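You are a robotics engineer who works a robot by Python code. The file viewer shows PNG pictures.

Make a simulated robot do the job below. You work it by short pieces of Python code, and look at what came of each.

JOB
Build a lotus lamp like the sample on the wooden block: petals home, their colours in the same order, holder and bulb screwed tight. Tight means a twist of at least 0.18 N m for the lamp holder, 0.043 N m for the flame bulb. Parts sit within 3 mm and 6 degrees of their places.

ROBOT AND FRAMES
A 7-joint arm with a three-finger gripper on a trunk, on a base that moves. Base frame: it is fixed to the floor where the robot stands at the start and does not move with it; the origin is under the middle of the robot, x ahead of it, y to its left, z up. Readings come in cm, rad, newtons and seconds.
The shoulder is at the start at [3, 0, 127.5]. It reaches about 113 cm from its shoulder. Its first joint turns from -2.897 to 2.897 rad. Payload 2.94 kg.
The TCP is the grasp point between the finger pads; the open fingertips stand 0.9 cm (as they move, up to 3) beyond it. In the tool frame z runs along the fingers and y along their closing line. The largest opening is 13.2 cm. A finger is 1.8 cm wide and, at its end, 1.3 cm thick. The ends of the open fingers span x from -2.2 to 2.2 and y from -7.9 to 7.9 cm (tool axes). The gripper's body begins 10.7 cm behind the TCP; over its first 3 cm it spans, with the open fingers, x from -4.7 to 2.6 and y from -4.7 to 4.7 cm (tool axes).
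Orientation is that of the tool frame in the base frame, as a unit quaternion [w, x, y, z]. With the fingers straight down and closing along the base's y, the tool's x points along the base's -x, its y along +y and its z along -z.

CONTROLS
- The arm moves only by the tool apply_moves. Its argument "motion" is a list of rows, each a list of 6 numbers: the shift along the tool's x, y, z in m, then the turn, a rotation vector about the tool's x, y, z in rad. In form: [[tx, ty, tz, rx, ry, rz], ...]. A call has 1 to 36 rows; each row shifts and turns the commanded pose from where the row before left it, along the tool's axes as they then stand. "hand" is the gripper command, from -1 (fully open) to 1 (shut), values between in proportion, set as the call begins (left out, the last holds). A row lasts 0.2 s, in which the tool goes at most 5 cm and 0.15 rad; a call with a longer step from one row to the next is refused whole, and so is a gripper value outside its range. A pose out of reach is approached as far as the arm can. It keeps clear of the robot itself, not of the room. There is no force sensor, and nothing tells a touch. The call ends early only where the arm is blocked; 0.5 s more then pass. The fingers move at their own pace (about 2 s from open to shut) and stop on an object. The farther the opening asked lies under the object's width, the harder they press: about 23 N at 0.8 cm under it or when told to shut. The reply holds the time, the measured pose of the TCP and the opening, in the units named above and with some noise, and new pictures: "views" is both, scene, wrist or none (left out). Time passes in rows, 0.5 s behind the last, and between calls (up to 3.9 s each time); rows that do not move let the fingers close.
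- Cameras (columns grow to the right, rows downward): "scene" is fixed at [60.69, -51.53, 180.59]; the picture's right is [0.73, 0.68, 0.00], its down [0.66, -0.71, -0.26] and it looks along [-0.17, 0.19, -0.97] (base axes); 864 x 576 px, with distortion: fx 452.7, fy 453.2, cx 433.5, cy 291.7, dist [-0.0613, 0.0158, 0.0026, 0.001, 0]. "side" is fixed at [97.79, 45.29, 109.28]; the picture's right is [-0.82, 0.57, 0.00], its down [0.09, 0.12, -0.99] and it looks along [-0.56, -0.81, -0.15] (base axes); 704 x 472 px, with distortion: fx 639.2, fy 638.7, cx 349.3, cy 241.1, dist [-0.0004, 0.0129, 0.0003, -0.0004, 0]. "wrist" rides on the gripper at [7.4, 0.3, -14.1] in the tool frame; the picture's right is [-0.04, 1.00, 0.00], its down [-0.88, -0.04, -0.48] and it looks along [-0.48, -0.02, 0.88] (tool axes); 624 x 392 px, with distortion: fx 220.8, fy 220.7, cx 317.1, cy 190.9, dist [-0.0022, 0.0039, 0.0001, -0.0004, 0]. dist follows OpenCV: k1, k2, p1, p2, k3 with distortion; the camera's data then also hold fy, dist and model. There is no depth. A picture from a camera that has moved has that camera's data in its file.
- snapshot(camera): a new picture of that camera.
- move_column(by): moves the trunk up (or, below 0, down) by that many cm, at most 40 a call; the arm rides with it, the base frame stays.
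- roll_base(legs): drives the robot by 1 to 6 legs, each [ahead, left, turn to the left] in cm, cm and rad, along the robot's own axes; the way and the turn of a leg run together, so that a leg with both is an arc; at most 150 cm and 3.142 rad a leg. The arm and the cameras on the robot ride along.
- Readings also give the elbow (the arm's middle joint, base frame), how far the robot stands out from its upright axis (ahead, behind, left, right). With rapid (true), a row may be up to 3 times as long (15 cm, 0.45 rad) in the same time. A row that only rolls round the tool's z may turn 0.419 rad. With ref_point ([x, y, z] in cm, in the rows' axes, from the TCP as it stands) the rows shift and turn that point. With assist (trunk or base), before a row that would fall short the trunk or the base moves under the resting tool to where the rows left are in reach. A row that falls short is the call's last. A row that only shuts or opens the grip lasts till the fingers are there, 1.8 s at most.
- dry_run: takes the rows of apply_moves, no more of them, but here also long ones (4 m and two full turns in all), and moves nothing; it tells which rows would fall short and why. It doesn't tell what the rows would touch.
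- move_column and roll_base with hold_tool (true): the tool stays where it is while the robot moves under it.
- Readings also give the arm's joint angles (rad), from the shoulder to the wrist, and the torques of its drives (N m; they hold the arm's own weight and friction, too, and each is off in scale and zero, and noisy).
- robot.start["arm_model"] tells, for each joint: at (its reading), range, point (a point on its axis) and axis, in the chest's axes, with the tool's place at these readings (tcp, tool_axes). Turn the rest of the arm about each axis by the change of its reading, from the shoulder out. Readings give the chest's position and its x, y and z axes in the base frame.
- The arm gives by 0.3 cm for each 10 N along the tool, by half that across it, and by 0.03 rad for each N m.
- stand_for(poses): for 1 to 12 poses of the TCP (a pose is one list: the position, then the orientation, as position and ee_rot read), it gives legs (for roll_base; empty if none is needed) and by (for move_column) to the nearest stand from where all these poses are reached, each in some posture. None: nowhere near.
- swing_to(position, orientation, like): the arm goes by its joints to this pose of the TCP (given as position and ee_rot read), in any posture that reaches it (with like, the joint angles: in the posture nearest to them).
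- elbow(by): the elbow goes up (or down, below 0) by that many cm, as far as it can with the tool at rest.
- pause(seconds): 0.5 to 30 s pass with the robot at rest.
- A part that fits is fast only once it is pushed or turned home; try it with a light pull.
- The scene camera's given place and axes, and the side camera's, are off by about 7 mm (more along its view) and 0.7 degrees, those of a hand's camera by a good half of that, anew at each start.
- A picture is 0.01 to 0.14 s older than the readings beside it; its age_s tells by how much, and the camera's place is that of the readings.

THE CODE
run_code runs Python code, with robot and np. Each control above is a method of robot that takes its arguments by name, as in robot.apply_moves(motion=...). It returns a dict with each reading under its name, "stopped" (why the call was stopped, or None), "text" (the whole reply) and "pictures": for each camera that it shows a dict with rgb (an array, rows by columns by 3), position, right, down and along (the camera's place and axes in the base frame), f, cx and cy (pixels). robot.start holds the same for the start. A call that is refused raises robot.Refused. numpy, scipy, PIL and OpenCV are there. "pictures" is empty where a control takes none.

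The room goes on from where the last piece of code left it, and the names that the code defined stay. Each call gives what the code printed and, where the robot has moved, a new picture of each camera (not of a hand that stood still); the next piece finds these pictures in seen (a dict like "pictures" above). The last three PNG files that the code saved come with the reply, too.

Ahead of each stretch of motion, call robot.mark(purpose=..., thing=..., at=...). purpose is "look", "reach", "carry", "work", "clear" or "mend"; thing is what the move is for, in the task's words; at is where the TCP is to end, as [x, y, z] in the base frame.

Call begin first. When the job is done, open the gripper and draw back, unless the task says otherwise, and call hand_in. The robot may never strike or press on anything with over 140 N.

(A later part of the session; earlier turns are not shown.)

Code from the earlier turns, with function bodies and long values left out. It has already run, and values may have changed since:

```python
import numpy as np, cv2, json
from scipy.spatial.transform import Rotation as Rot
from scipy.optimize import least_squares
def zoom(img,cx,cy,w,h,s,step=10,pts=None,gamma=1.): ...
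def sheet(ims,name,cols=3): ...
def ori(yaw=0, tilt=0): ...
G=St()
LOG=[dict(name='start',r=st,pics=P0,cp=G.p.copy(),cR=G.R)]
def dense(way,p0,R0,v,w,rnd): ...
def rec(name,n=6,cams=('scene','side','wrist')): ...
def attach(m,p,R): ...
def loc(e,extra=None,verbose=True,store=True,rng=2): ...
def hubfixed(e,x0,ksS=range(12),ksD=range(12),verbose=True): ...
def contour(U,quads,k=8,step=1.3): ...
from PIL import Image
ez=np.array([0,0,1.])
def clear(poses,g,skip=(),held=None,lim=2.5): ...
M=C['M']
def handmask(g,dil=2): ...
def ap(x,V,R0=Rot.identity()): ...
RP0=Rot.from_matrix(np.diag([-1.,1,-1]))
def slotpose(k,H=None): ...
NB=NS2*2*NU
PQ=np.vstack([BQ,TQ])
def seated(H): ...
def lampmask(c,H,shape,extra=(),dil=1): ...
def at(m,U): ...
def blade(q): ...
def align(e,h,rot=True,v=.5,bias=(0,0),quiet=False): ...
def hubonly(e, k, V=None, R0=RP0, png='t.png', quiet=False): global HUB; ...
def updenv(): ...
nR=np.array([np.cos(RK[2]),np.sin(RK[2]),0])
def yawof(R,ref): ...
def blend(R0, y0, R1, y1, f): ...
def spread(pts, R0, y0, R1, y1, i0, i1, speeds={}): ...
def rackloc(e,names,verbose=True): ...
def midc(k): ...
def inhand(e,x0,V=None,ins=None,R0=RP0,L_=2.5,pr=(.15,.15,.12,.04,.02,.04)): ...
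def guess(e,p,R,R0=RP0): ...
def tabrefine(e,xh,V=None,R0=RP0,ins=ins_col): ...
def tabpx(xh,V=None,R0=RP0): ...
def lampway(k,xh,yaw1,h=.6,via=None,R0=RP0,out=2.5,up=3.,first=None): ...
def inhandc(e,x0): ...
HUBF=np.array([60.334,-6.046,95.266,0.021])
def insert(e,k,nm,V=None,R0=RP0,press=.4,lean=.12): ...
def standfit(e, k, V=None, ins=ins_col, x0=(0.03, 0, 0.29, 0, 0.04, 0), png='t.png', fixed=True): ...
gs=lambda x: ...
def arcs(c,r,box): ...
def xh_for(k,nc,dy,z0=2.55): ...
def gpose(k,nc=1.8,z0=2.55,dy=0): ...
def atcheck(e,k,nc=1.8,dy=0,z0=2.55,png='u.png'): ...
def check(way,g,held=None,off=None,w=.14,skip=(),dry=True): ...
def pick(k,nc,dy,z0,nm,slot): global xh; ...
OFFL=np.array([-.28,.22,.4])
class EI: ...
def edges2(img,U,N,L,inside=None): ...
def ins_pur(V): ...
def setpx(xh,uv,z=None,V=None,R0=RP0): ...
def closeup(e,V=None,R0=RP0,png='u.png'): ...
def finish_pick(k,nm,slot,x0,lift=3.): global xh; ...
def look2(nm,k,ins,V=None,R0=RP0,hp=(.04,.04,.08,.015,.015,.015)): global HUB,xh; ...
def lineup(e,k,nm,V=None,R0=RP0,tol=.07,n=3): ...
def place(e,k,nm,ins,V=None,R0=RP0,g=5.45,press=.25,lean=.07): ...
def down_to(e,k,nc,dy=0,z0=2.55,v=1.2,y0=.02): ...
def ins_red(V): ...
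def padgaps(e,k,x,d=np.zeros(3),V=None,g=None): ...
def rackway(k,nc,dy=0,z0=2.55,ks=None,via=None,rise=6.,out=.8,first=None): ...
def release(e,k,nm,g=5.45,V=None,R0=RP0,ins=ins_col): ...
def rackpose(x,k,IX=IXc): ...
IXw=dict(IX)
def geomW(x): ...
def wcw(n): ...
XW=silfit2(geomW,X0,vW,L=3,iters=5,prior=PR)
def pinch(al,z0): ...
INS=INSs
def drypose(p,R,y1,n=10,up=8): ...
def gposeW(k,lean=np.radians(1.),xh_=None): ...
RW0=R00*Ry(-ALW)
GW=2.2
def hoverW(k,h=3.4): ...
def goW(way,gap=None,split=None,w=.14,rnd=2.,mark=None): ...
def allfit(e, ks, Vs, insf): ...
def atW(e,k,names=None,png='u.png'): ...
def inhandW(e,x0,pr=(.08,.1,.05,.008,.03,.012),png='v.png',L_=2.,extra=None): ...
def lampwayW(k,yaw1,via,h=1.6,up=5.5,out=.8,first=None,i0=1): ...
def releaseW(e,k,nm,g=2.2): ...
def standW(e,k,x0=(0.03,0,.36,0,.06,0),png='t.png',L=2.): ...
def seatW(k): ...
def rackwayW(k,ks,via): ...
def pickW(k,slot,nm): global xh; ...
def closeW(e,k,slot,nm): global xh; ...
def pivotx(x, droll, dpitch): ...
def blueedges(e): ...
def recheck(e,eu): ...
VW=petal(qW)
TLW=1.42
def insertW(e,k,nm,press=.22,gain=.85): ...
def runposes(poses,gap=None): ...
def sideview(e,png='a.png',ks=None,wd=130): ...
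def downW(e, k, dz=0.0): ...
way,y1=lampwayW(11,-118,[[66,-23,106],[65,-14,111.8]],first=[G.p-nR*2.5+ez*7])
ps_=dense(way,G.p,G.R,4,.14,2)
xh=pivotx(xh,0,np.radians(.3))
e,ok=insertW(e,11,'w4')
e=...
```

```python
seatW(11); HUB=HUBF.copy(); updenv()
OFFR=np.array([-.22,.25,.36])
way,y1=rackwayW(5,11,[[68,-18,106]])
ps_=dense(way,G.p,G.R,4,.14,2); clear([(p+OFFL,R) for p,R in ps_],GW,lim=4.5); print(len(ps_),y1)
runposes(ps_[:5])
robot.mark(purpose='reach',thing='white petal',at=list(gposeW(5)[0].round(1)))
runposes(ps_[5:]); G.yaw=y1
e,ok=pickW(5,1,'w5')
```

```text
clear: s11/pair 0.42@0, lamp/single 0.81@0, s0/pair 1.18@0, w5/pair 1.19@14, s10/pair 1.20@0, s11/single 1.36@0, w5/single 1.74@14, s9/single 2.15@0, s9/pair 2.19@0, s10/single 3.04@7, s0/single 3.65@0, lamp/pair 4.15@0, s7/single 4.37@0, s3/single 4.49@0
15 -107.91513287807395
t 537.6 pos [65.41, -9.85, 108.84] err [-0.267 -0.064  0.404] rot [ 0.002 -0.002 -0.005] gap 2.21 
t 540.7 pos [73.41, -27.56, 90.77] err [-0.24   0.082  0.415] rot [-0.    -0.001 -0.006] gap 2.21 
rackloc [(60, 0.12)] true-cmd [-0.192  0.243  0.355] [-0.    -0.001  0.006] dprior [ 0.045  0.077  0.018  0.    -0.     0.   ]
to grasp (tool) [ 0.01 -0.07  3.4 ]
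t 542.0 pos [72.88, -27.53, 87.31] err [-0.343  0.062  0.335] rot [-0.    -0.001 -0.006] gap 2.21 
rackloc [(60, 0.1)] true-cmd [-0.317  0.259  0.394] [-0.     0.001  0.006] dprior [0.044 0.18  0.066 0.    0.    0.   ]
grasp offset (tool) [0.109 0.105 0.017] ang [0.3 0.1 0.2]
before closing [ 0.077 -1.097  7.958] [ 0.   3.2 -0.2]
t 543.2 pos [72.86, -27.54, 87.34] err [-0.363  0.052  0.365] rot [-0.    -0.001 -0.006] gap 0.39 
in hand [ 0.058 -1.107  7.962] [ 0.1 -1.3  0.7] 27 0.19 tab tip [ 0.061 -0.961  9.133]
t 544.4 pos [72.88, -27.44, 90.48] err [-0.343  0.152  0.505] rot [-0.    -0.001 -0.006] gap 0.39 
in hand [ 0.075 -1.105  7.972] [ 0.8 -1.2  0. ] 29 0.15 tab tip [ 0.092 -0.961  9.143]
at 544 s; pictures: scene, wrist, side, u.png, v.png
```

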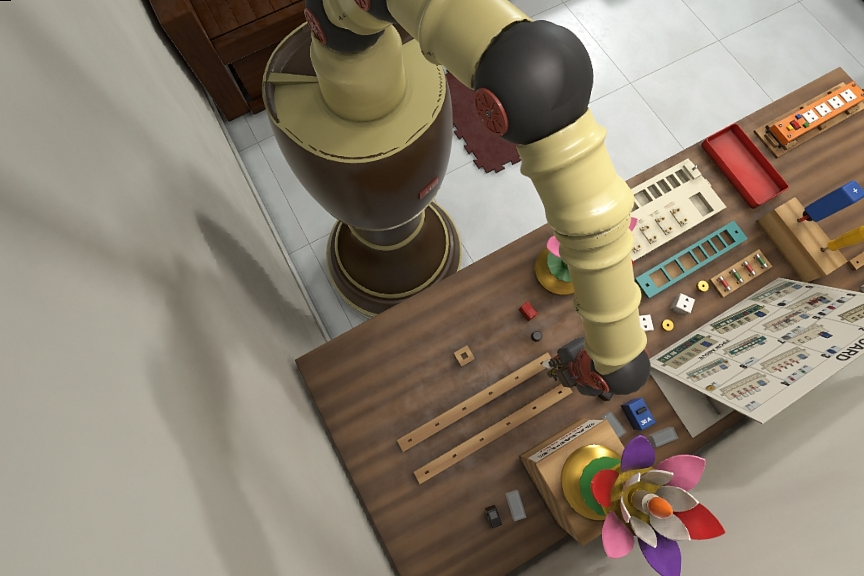

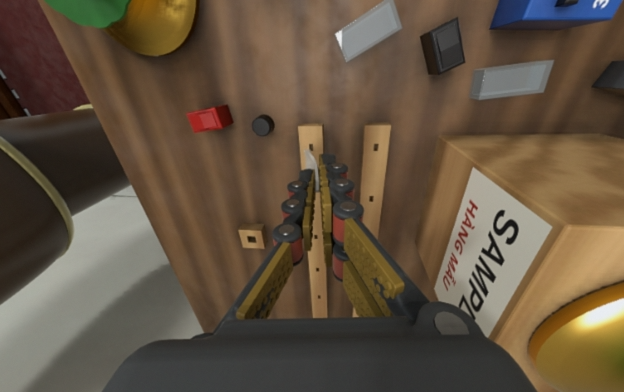

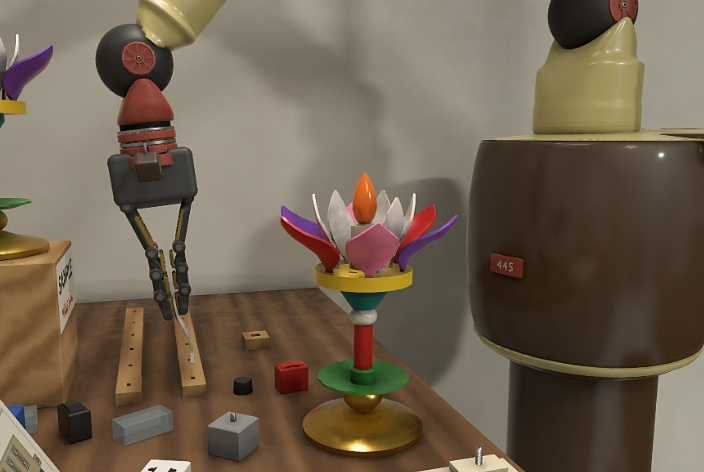

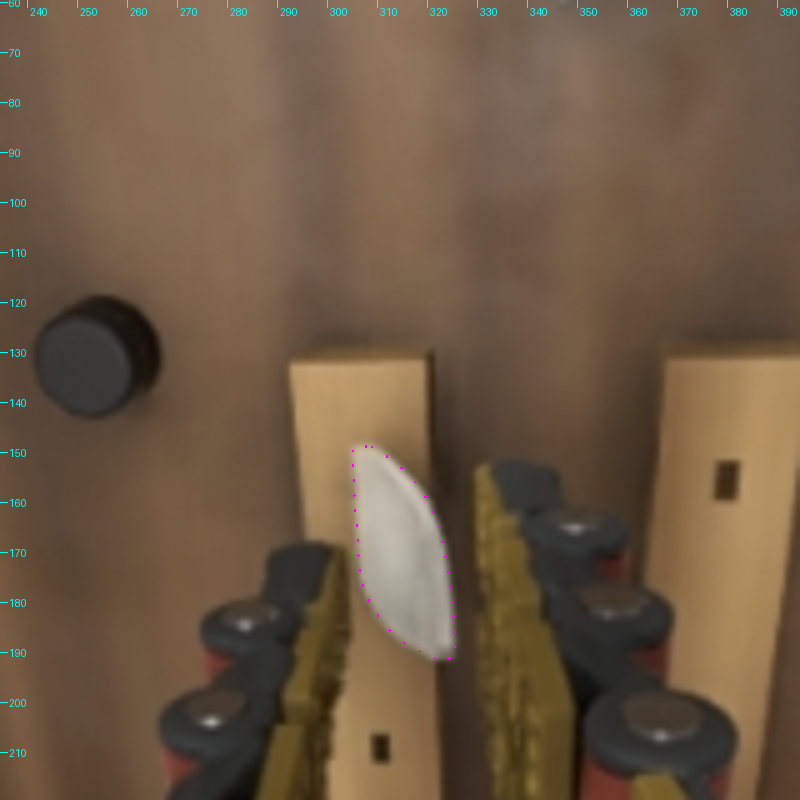

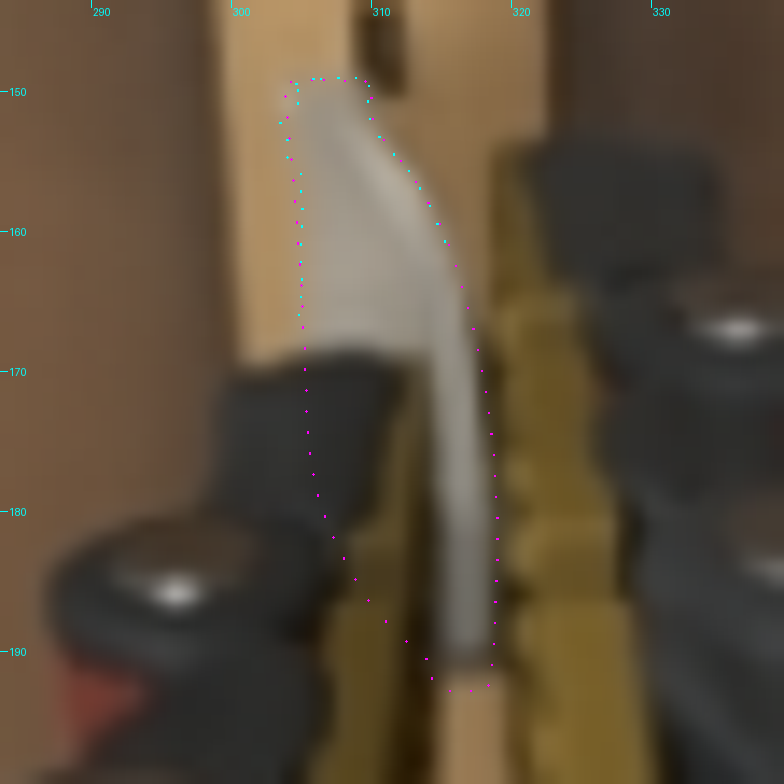

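```python
eu=e; t0=ap(xh,np.array([0,0,.5]),RW0); xh[3]=.004; xh[:3]+=t0-ap(xh,np.array([0,0,.5]),RW0); xu=xh.copy(); HUB=HUBF.copy(); updenv()
way,y1=lampwayW(1,-58,[[70,-19,108],[69,-9,113.5]],first=[G.p-nR*1.5+ez*7],out=1.3,up=6.)
ps_=dense(way,G.p,G.R,4,.14,2); clear([(p+OFFL,R) for p,R in ps_],.3,held=ap(xh,VW[::3],RW0),lim=3); print(len(ps_),y1)
```

```text
clear: lamp/held 1.13@14, s3/held 1.32@14, s11/held 1.42@14, s2/held 1.62@14, s0/held 1.69@14, lamp/single 2.10@14, s10/held 2.19@7, s11/pair 2.78@14, s3/pair 2.83@14
15 -58.808125379680185
at 544 s; pictures: none, as the robot has not moved
```

```python
runposes(ps_); G.yaw=y1
e=rec('w5_hover',10)
hubonly(e,1,VW,RW0,png='t.png'); closeup(e,VW,RW0); print(len(e['ms']))
```

```text
t 548.3 pos [64.43, -3.78, 106.26] err [-0.27   0.057  0.596] rot [ 0.     0.007 -0.   ] gap 0.39 
w5_hover n 7 hub [60.359 -6.107 95.258  0.022] TIP [-0.052 -0.038  1.674] ang [ 0.5 -0.1 -0.1] lag 0.48 tq [-0.39, -26.48, -22.01] [-0.26, 0.54]
7
at 548 s; pictures: scene, wrist, side, t.png, u.png
```

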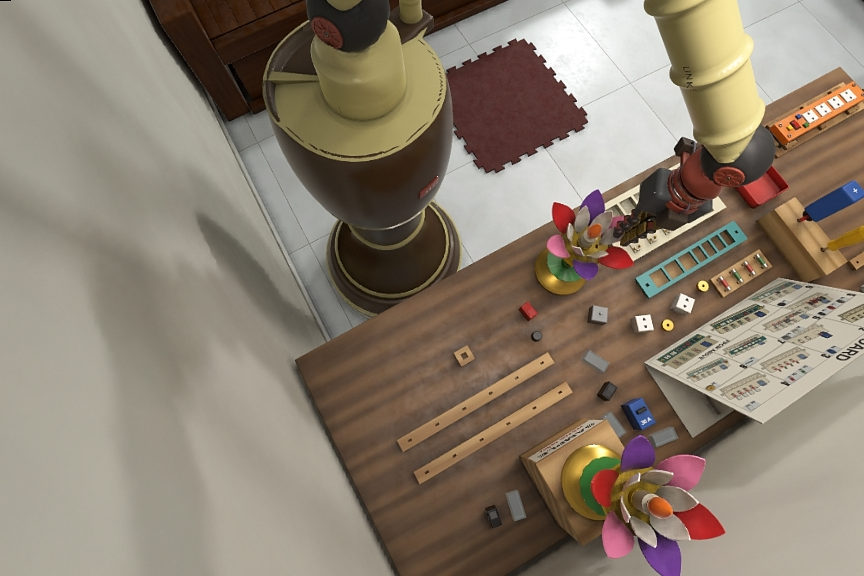

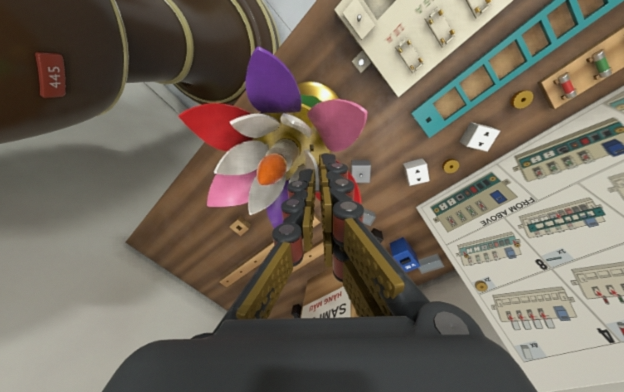

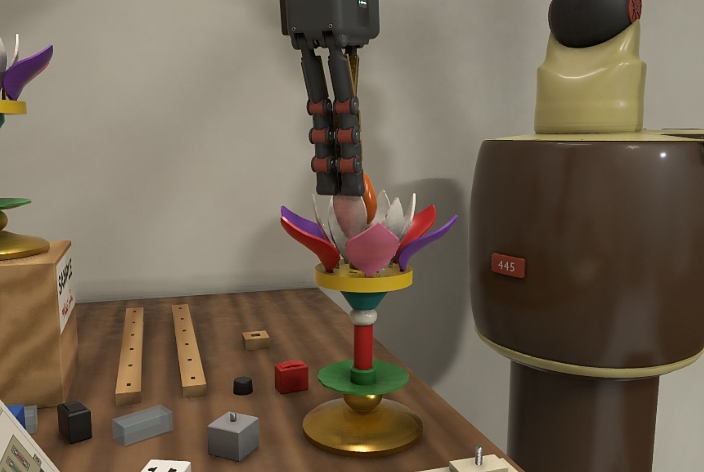

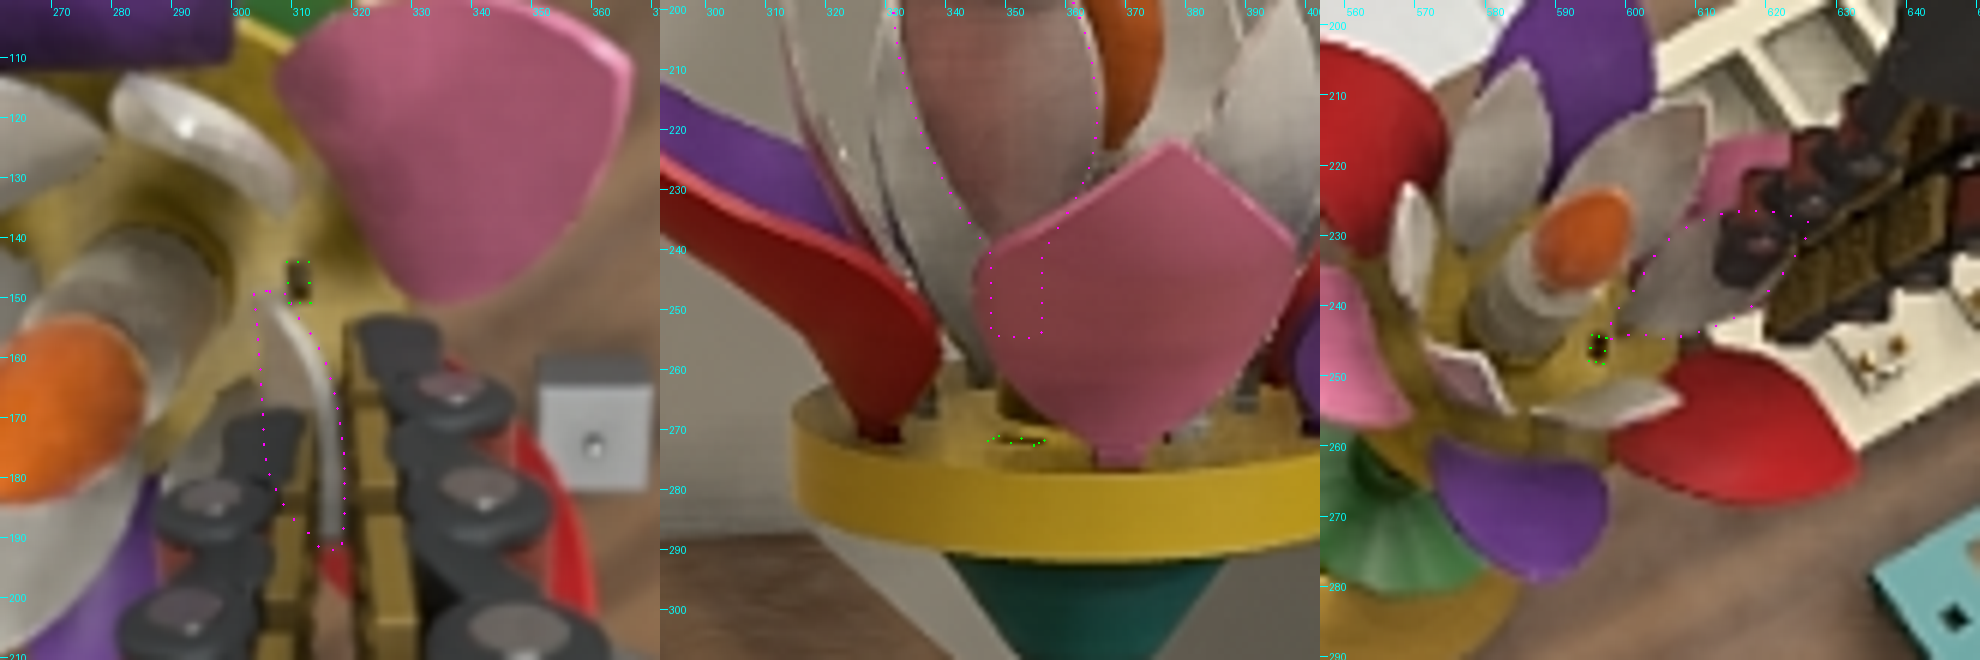

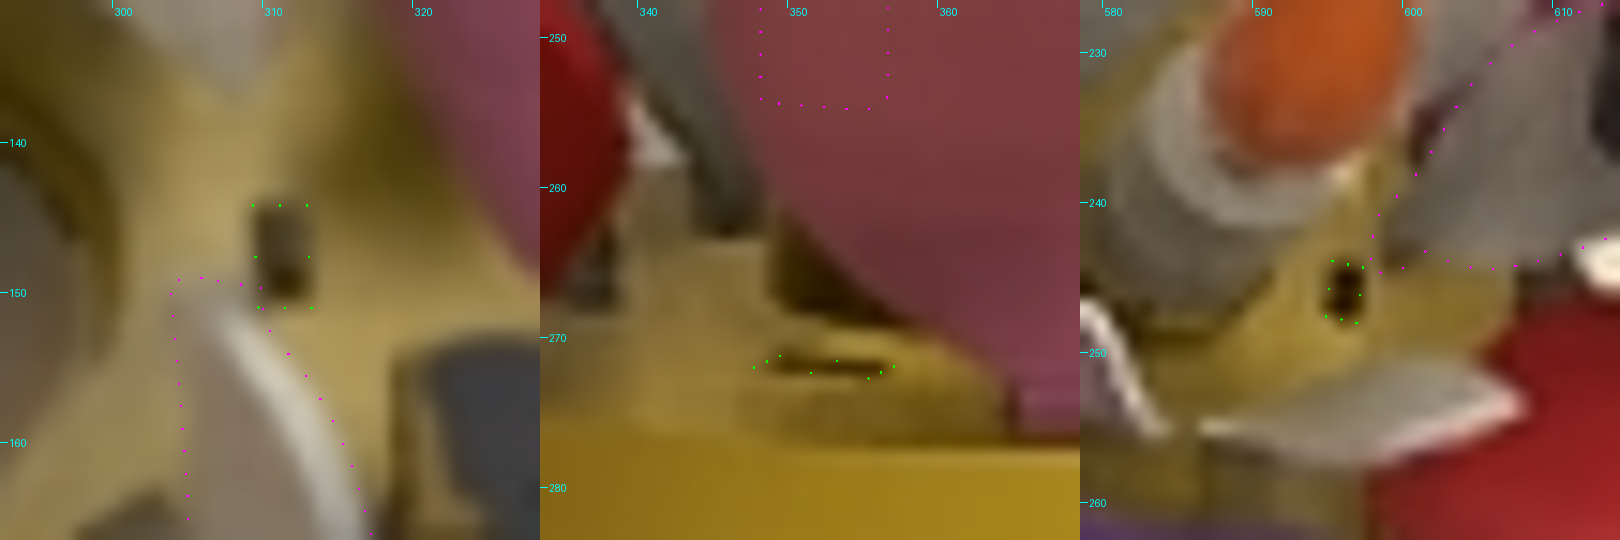

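```python
eref=e; hubonly0=hubonly
def mktrack(e):
    p,R=e['T']; c=attach(M,p,R); Wi=e['pics']['wrist']['rgb']; st=seated(e['hub']); held=(p+R.apply(ap(xh,VW,RW0)),PQ); out=[]
    for i,(V,Q) in enumerate(st):
        m=lampmask(c,e['hub'],Wi.shape,[t for j,t in enumerate(st) if j!=i]+[held],2)|handmask(.4,2)
        U=c.proj(V); Cn,N,idx=contour(U,Q,step=1.5); d,s=edges2(Wi,Cn,N,2.5,None); k=(s>8)&(at(m,Cn)==0)&(idx<NB)&(np.abs(d)<2.2)
        out.append((V[idx[k]]-e['hub'][:3],N[k],((Cn+d[:,None]*N-U[idx])*N).sum(1)[k]))
    return [np.concatenate(a) for a in zip(*out)]
TR=mktrack(e); print(len(TR[0]))
def hubonly(e,k,V=None,R0=RP0,png='t.png',quiet=False):
    global HUB
    p0,Rt0=loc(e,verbose=False); Wi=e['pics']['wrist']['rgb']; c=attach(M,p0,Rt0); P,N,d0=TR; x=np.r_[eref['hub'][:3],0,0,0]; xp=x.copy(); pr=np.array([.15,.15,.1,.0015,.0015,.002])
    f=lambda y:c.proj(y[:3]+Rot.from_rotvec(y[3:]).apply(P))+d0[:,None]*N
    for it in range(3):
        U=f(x); d,s=edges2(Wi,U,N,2. if it==0 else 1.3,None); kk=(s>6)&(at(handmask(e['r']['finger_gap'],1),U)==0); E=U+d[:,None]*N
        x=least_squares(lambda y:np.r_[((f(y)-E)*N).sum(1)[kk]/.3,(y-xp)/pr],x,loss='cauchy',f_scale=1.5,x_scale=pr).x
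    H=np.r_[x[:3],eref['hub'][3]+x[5]]; ps,Rs=slotpose(k,H); Rp=Rt0*R0*Rot.from_rotvec(xh[3:]); root=p0+Rt0.apply(xh[:3])
    e.update(T=(p0,Rt0),hub=H.copy(),xh=xh.copy(),k=k,tip2=Rs.inv().apply(root+Rp.apply([0,0,-TLW])-ps),root=Rs.inv().apply(root-ps),ang=(Rs.inv()*Rp).as_rotvec()); HUB=np.r_[H[:2],HUB[2],H[3]]
    e['lag']=p0[2]-(H[2]-HUB[2])-e['cp'][2]
    print(e['name'],'n',kk.sum(),'res %.2f'%np.median(np.abs(((f(x)-E)*N).sum(1)[kk])),'hub',H.round(3),'TIP',e['tip2'].round(3),'ang',np.degrees(e['ang']).round(1),'lag %.2f'%e['lag'],'tq',e['r']['joint torques'][:3])
    if png: closeup(e,V,R0,png)
    return e
align(e,.13,rot=False,v=.8,bias=e['tip2'][:2]*.2,quiet=True)
e=hubonly(rec('w5_near',8),1,VW,RW0,png='u.png')
```

```text
399
w5_near n 383 res 0.17 hub [60.312 -6.044 95.303  0.022] TIP [-0.036  0.001  0.159] ang [ 0.4 -0.1 -0.1] lag 0.51 tq [0.07, -27.24, -21.54]
at 549 s; pictures: scene, wrist, side, u.png
```

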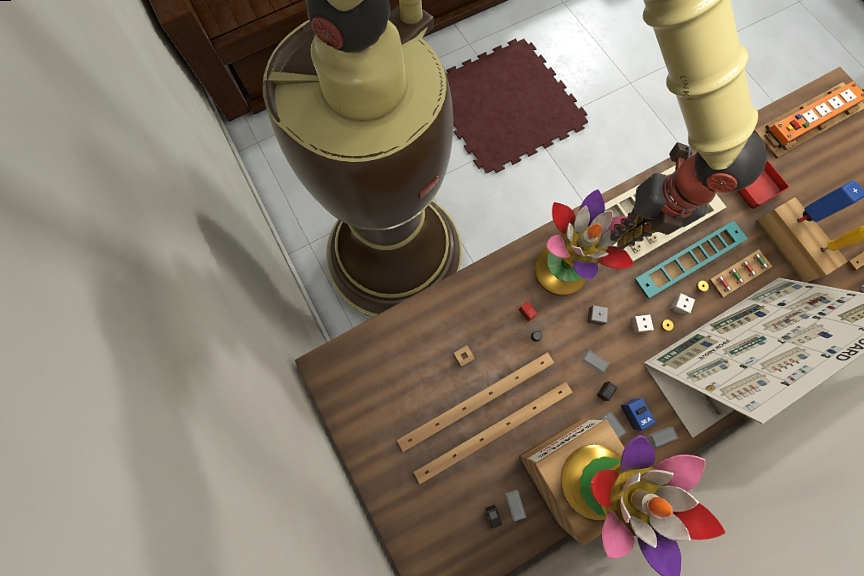

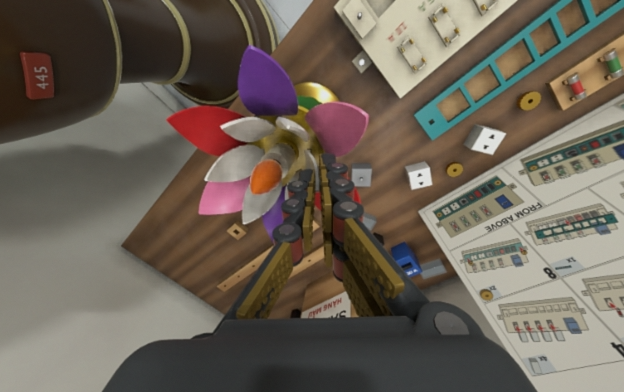

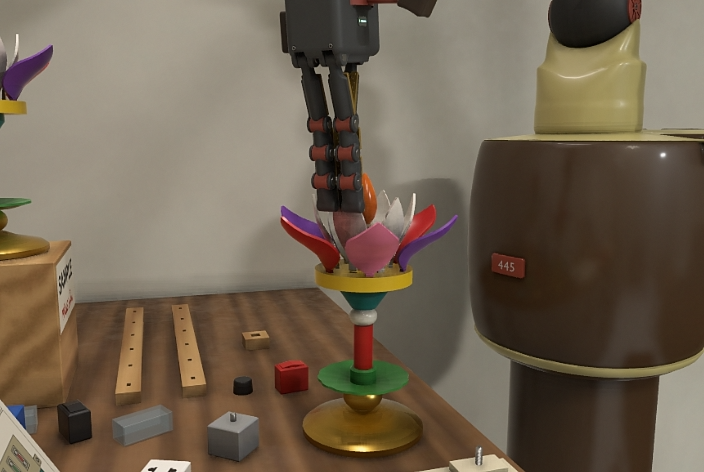

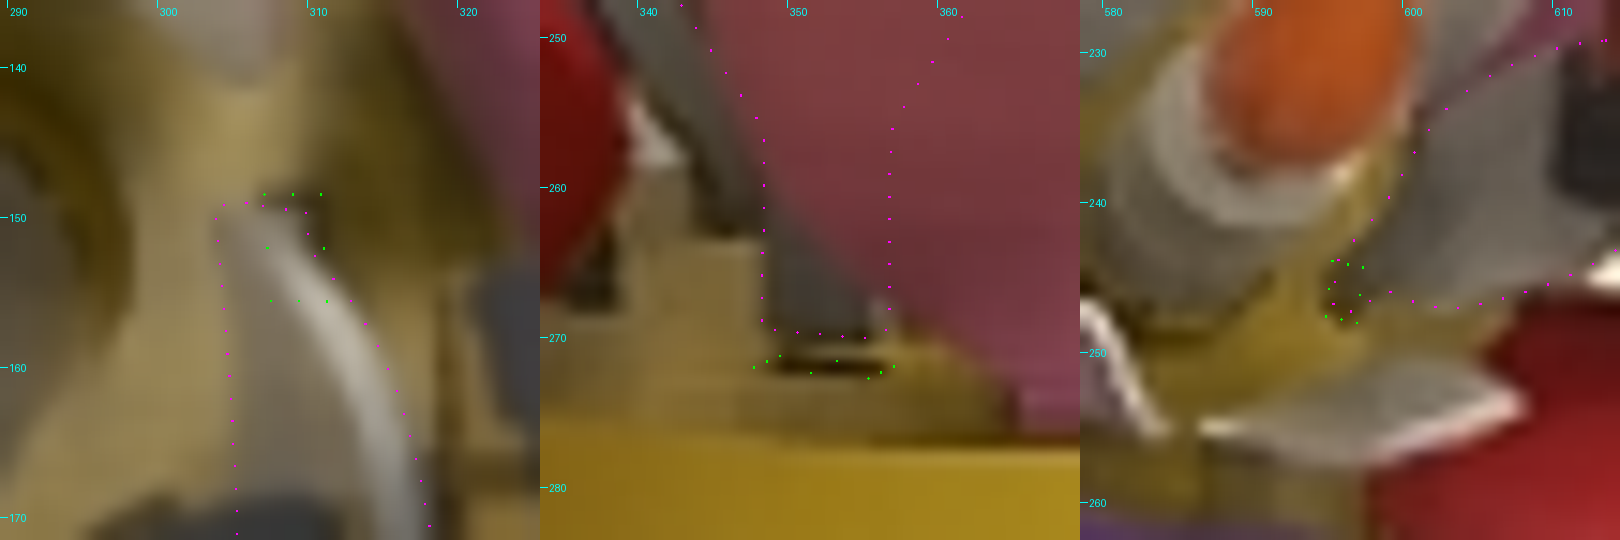

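```python
e,ok=insertW(e,1,'w5'); print(ok)
if ok and e['tip2'][2]<-.93 and e['lag']-e['lag0']>.08:
    e=releaseW(e,1,'w5'); xs=standW(e,1); print(padgaps(e,1,xs,V=VW))
```

```text
w5_in n 378 res 0.17 hub [60.37  -6.071 95.28   0.022] TIP [-0.014  0.003 -0.512] ang [ 0.5 -0.1 -0.1] lag 0.44 tq [-0.53, -27.28, -21.28]
w5_home n 376 res 0.17 hub [60.388 -6.063 95.244  0.023] TIP [ 0.022  0.005 -1.084] ang [ 0.4 -0.2 -0.1] lag 0.66 tq [-0.77, -25.4, -19.83]
True
t 552.7 pos [64.35, -3.67, 103.32] err [-0.404  0.104  0.521] rot [ 0.004  0.005 -0.003] gap 2.23 
w5_rel n 369 res 0.18 hub [60.309 -6.075 95.327  0.022] TIP [ 0.01  -0.023 -1.19 ] ang [ 0.3 -0.   0.1] lag 0.48 tq [-0.39, -27.54, -21.23]
  stands: root [ 0.   -0.01  0.48] ang [-0.8  3.7 -0.1] [(62, 0.11), (0, 0), (12, 0.21)] sd 0.05 [0.3 0.1 0.3]
(np.float64(1.18), np.float64(0.59))
at 553 s; pictures: scene, wrist, side, t.png
```

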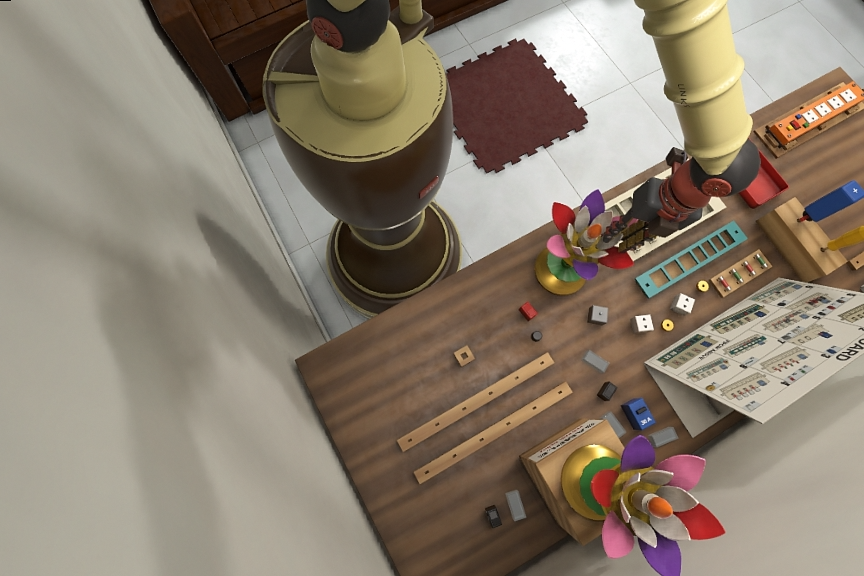

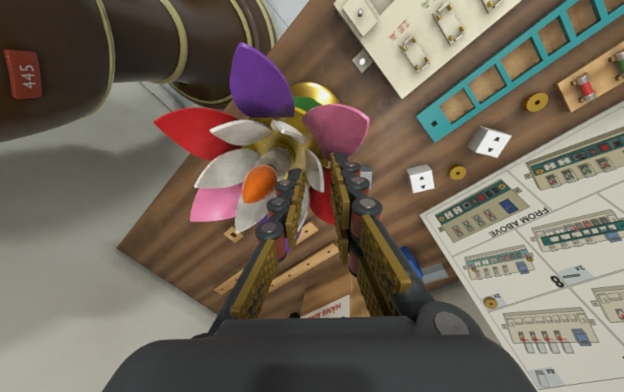

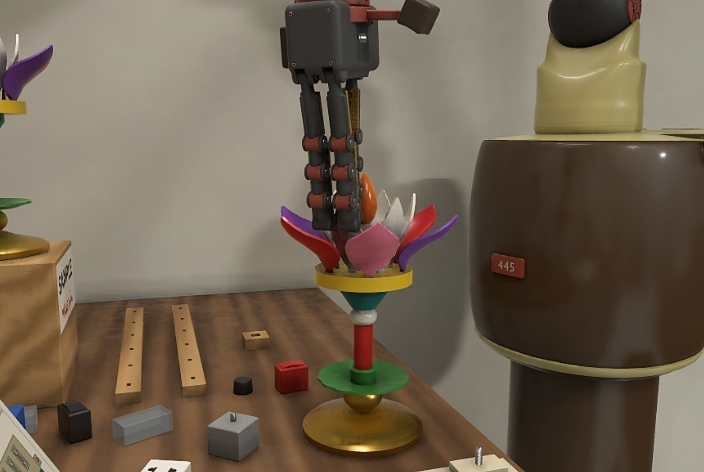

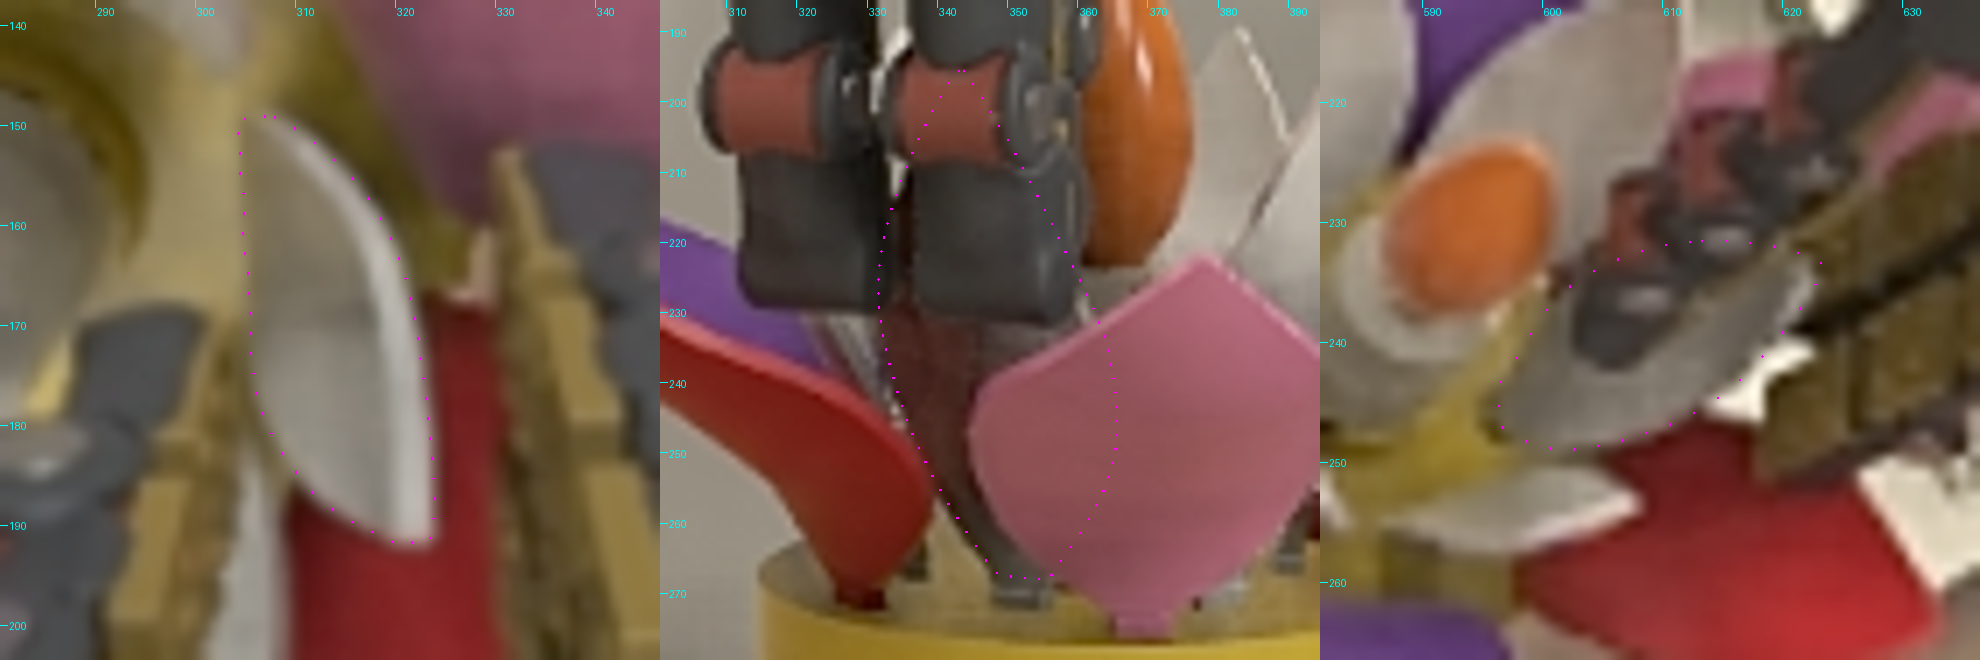

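```python
seatW(1); HUB=HUBF.copy(); updenv()
up=-G.R.apply([0,0,1]); er=slotpose(1)[1].apply([1,0,0]); pend=np.array([58.,6.,121.])
way=[(G.p+up*3.2+er*.15,None,1.3),(G.p+up*9+er*.3,None,2.5),(pend,ori(-45),3.)]
ps_=dense(way,G.p,G.R,4,.14,2); clear([(p+OFFL,R) for p,R in ps_[:6]],GW); clear([(p+OFFL,R) for p,R in ps_[6:]],13.2,lim=6); print(len(ps_),ps_[5][0])
robot.mark(purpose='clear',thing='lotus lamp',at=list(pend))
runposes(ps_[:6]); runposes(ps_[6:]+[ps_[-1]]*3,gap=13.2); G.yaw=-45
e=rec('final',16); sideview(e,'a.png',ks=list(INS),wd=200)
```

```text
clear: s1/pair 0.64@0, s2/pair 1.01@0, s0/pair 1.02@0, lamp/single 1.02@0, s1/single 1.17@0, s11/single 2.17@0, s3/single 2.20@0, s11/pair 2.40@0, s3/pair 2.41@0
clear: all > 6
12 [ 65.325  -2.483 111.831]
t 554.4 pos [64.99, -2.34, 112.37] err [-0.335  0.143  0.539] rot [ 0.002  0.001 -0.005] gap 2.23 
t 556.4 pos [57.57, 6.15, 121.69] err [-0.43  0.15  0.69] rot [ 0.     0.    -0.001] gap 13.16
at 556 s; pictures: scene, wrist, side, a.png
```

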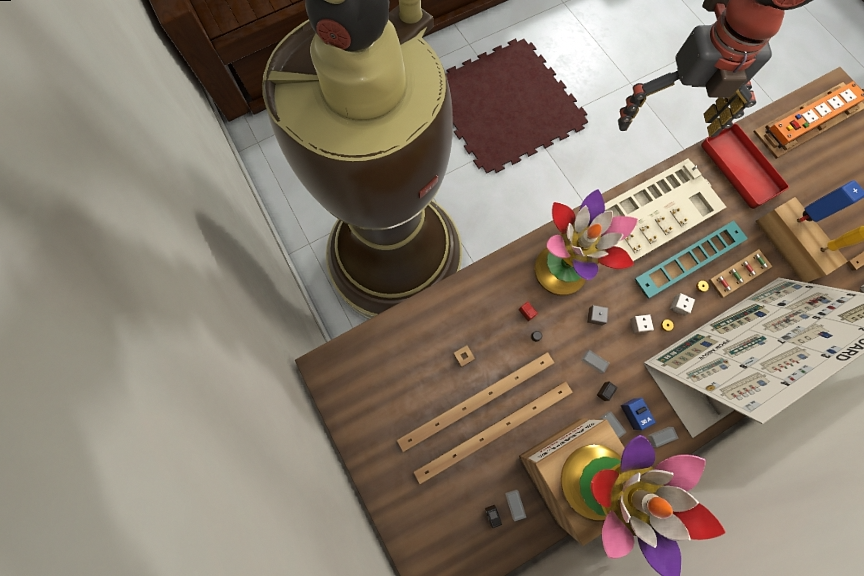

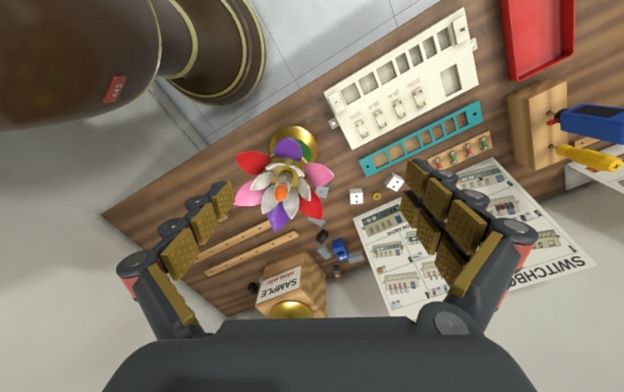

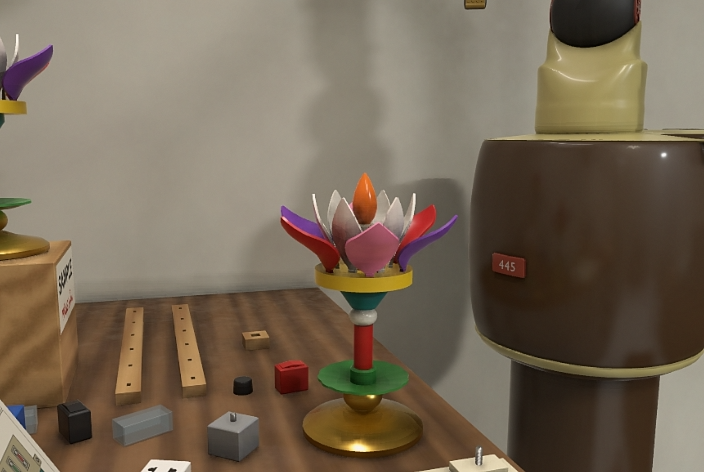

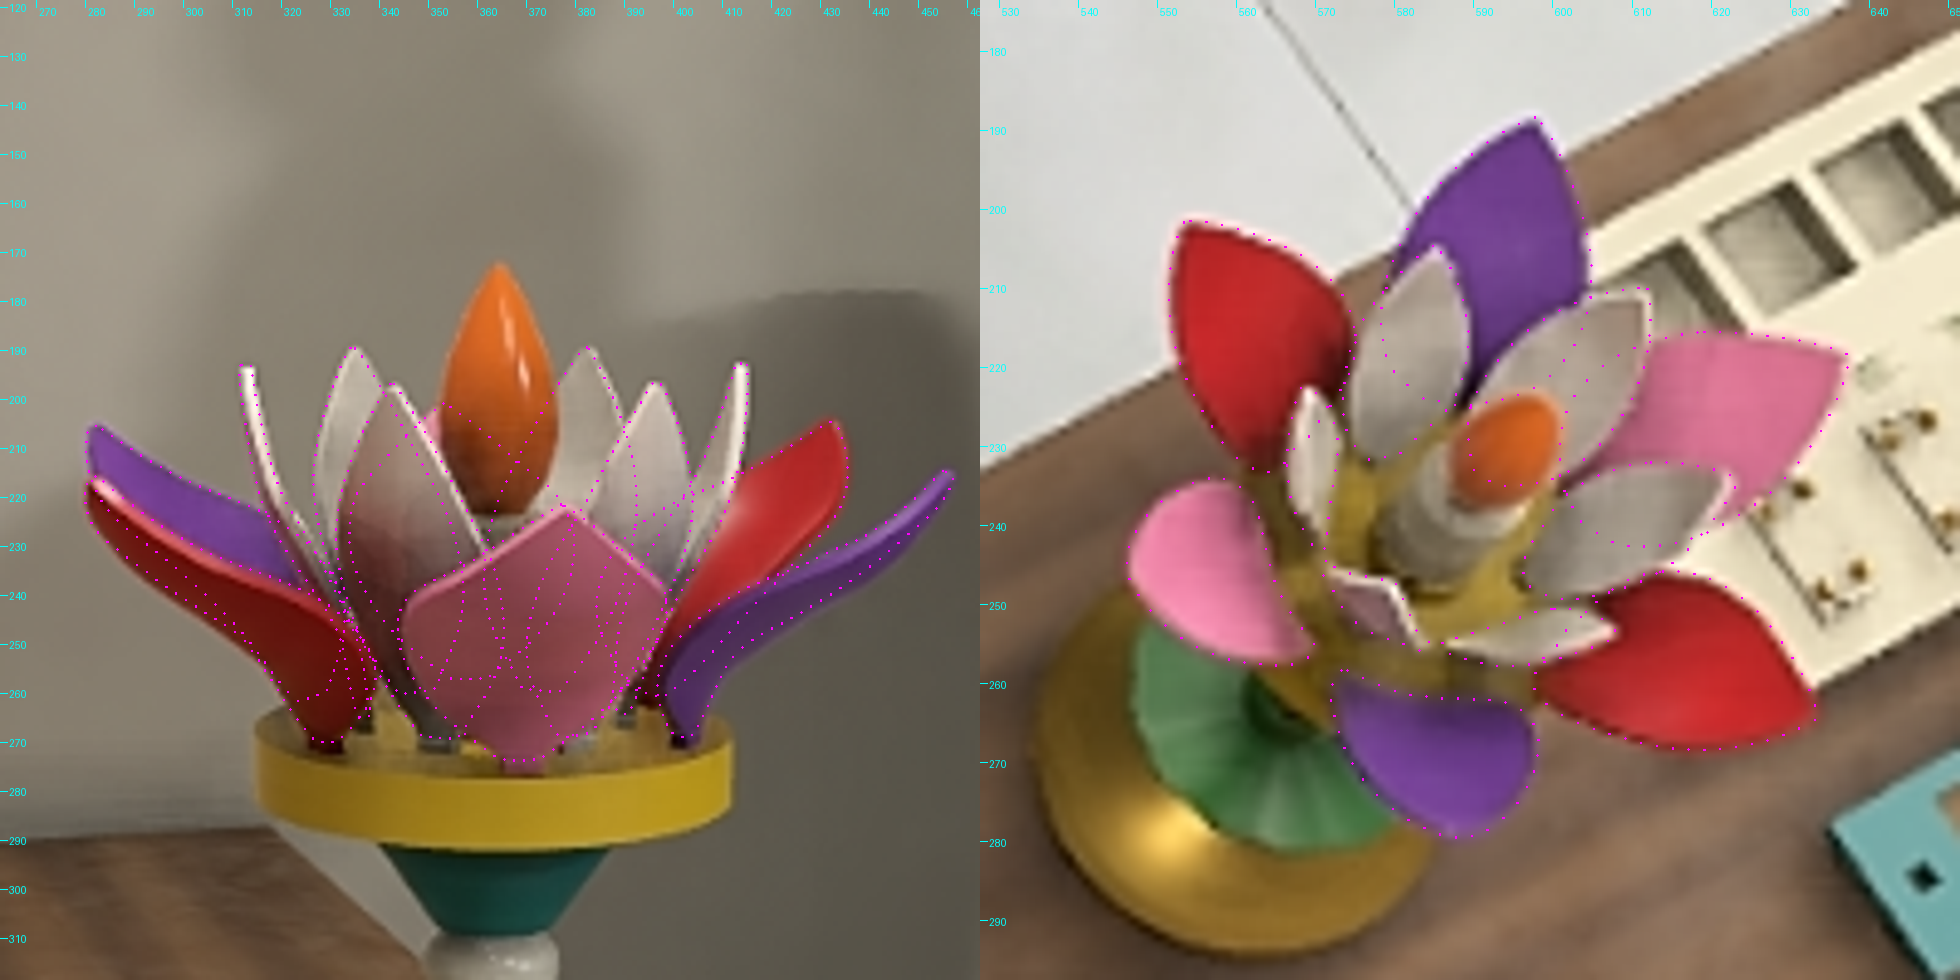

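```python
S0=robot.start['pictures']['scene']['rgb']; S1=e['pics']['scene']['rgb']; D0=robot.start['pictures']['side']['rgb'] if 'side' in robot.start['pictures'] else LOG[0]['pics']['side']['rgb']; D1=e['pics']['side']['rgb']
sheet([Image.fromarray(S0),Image.fromarray(S1),Image.fromarray(D0),Image.fromarray(D1)],'a.png',2)
sheet([zoom(S1,652,500,180,152,5.4),zoom(S1,588,240,118,100,8.2)],'b.png',2)
sheet([zoom(D1,40,130,140,280,3.5),zoom(D1,364,315,220,300,3.3)],'c.png',2)
print('sample fit',XW[IXw['sc']],XW[IXw['sd']])
print('hub now',hubfixed(e,HUBF.copy(),ksS=[],verbose=False),'was',HUBF)
```

```text
sample fit [ 90.613 -40.071 112.025   0.39 ] [ 0.623 -5.496]
hub now [60.376 -5.964 95.288  0.021] was [60.334 -6.046 95.266  0.021]
at 556 s; pictures: a.png, b.png, c.png
```

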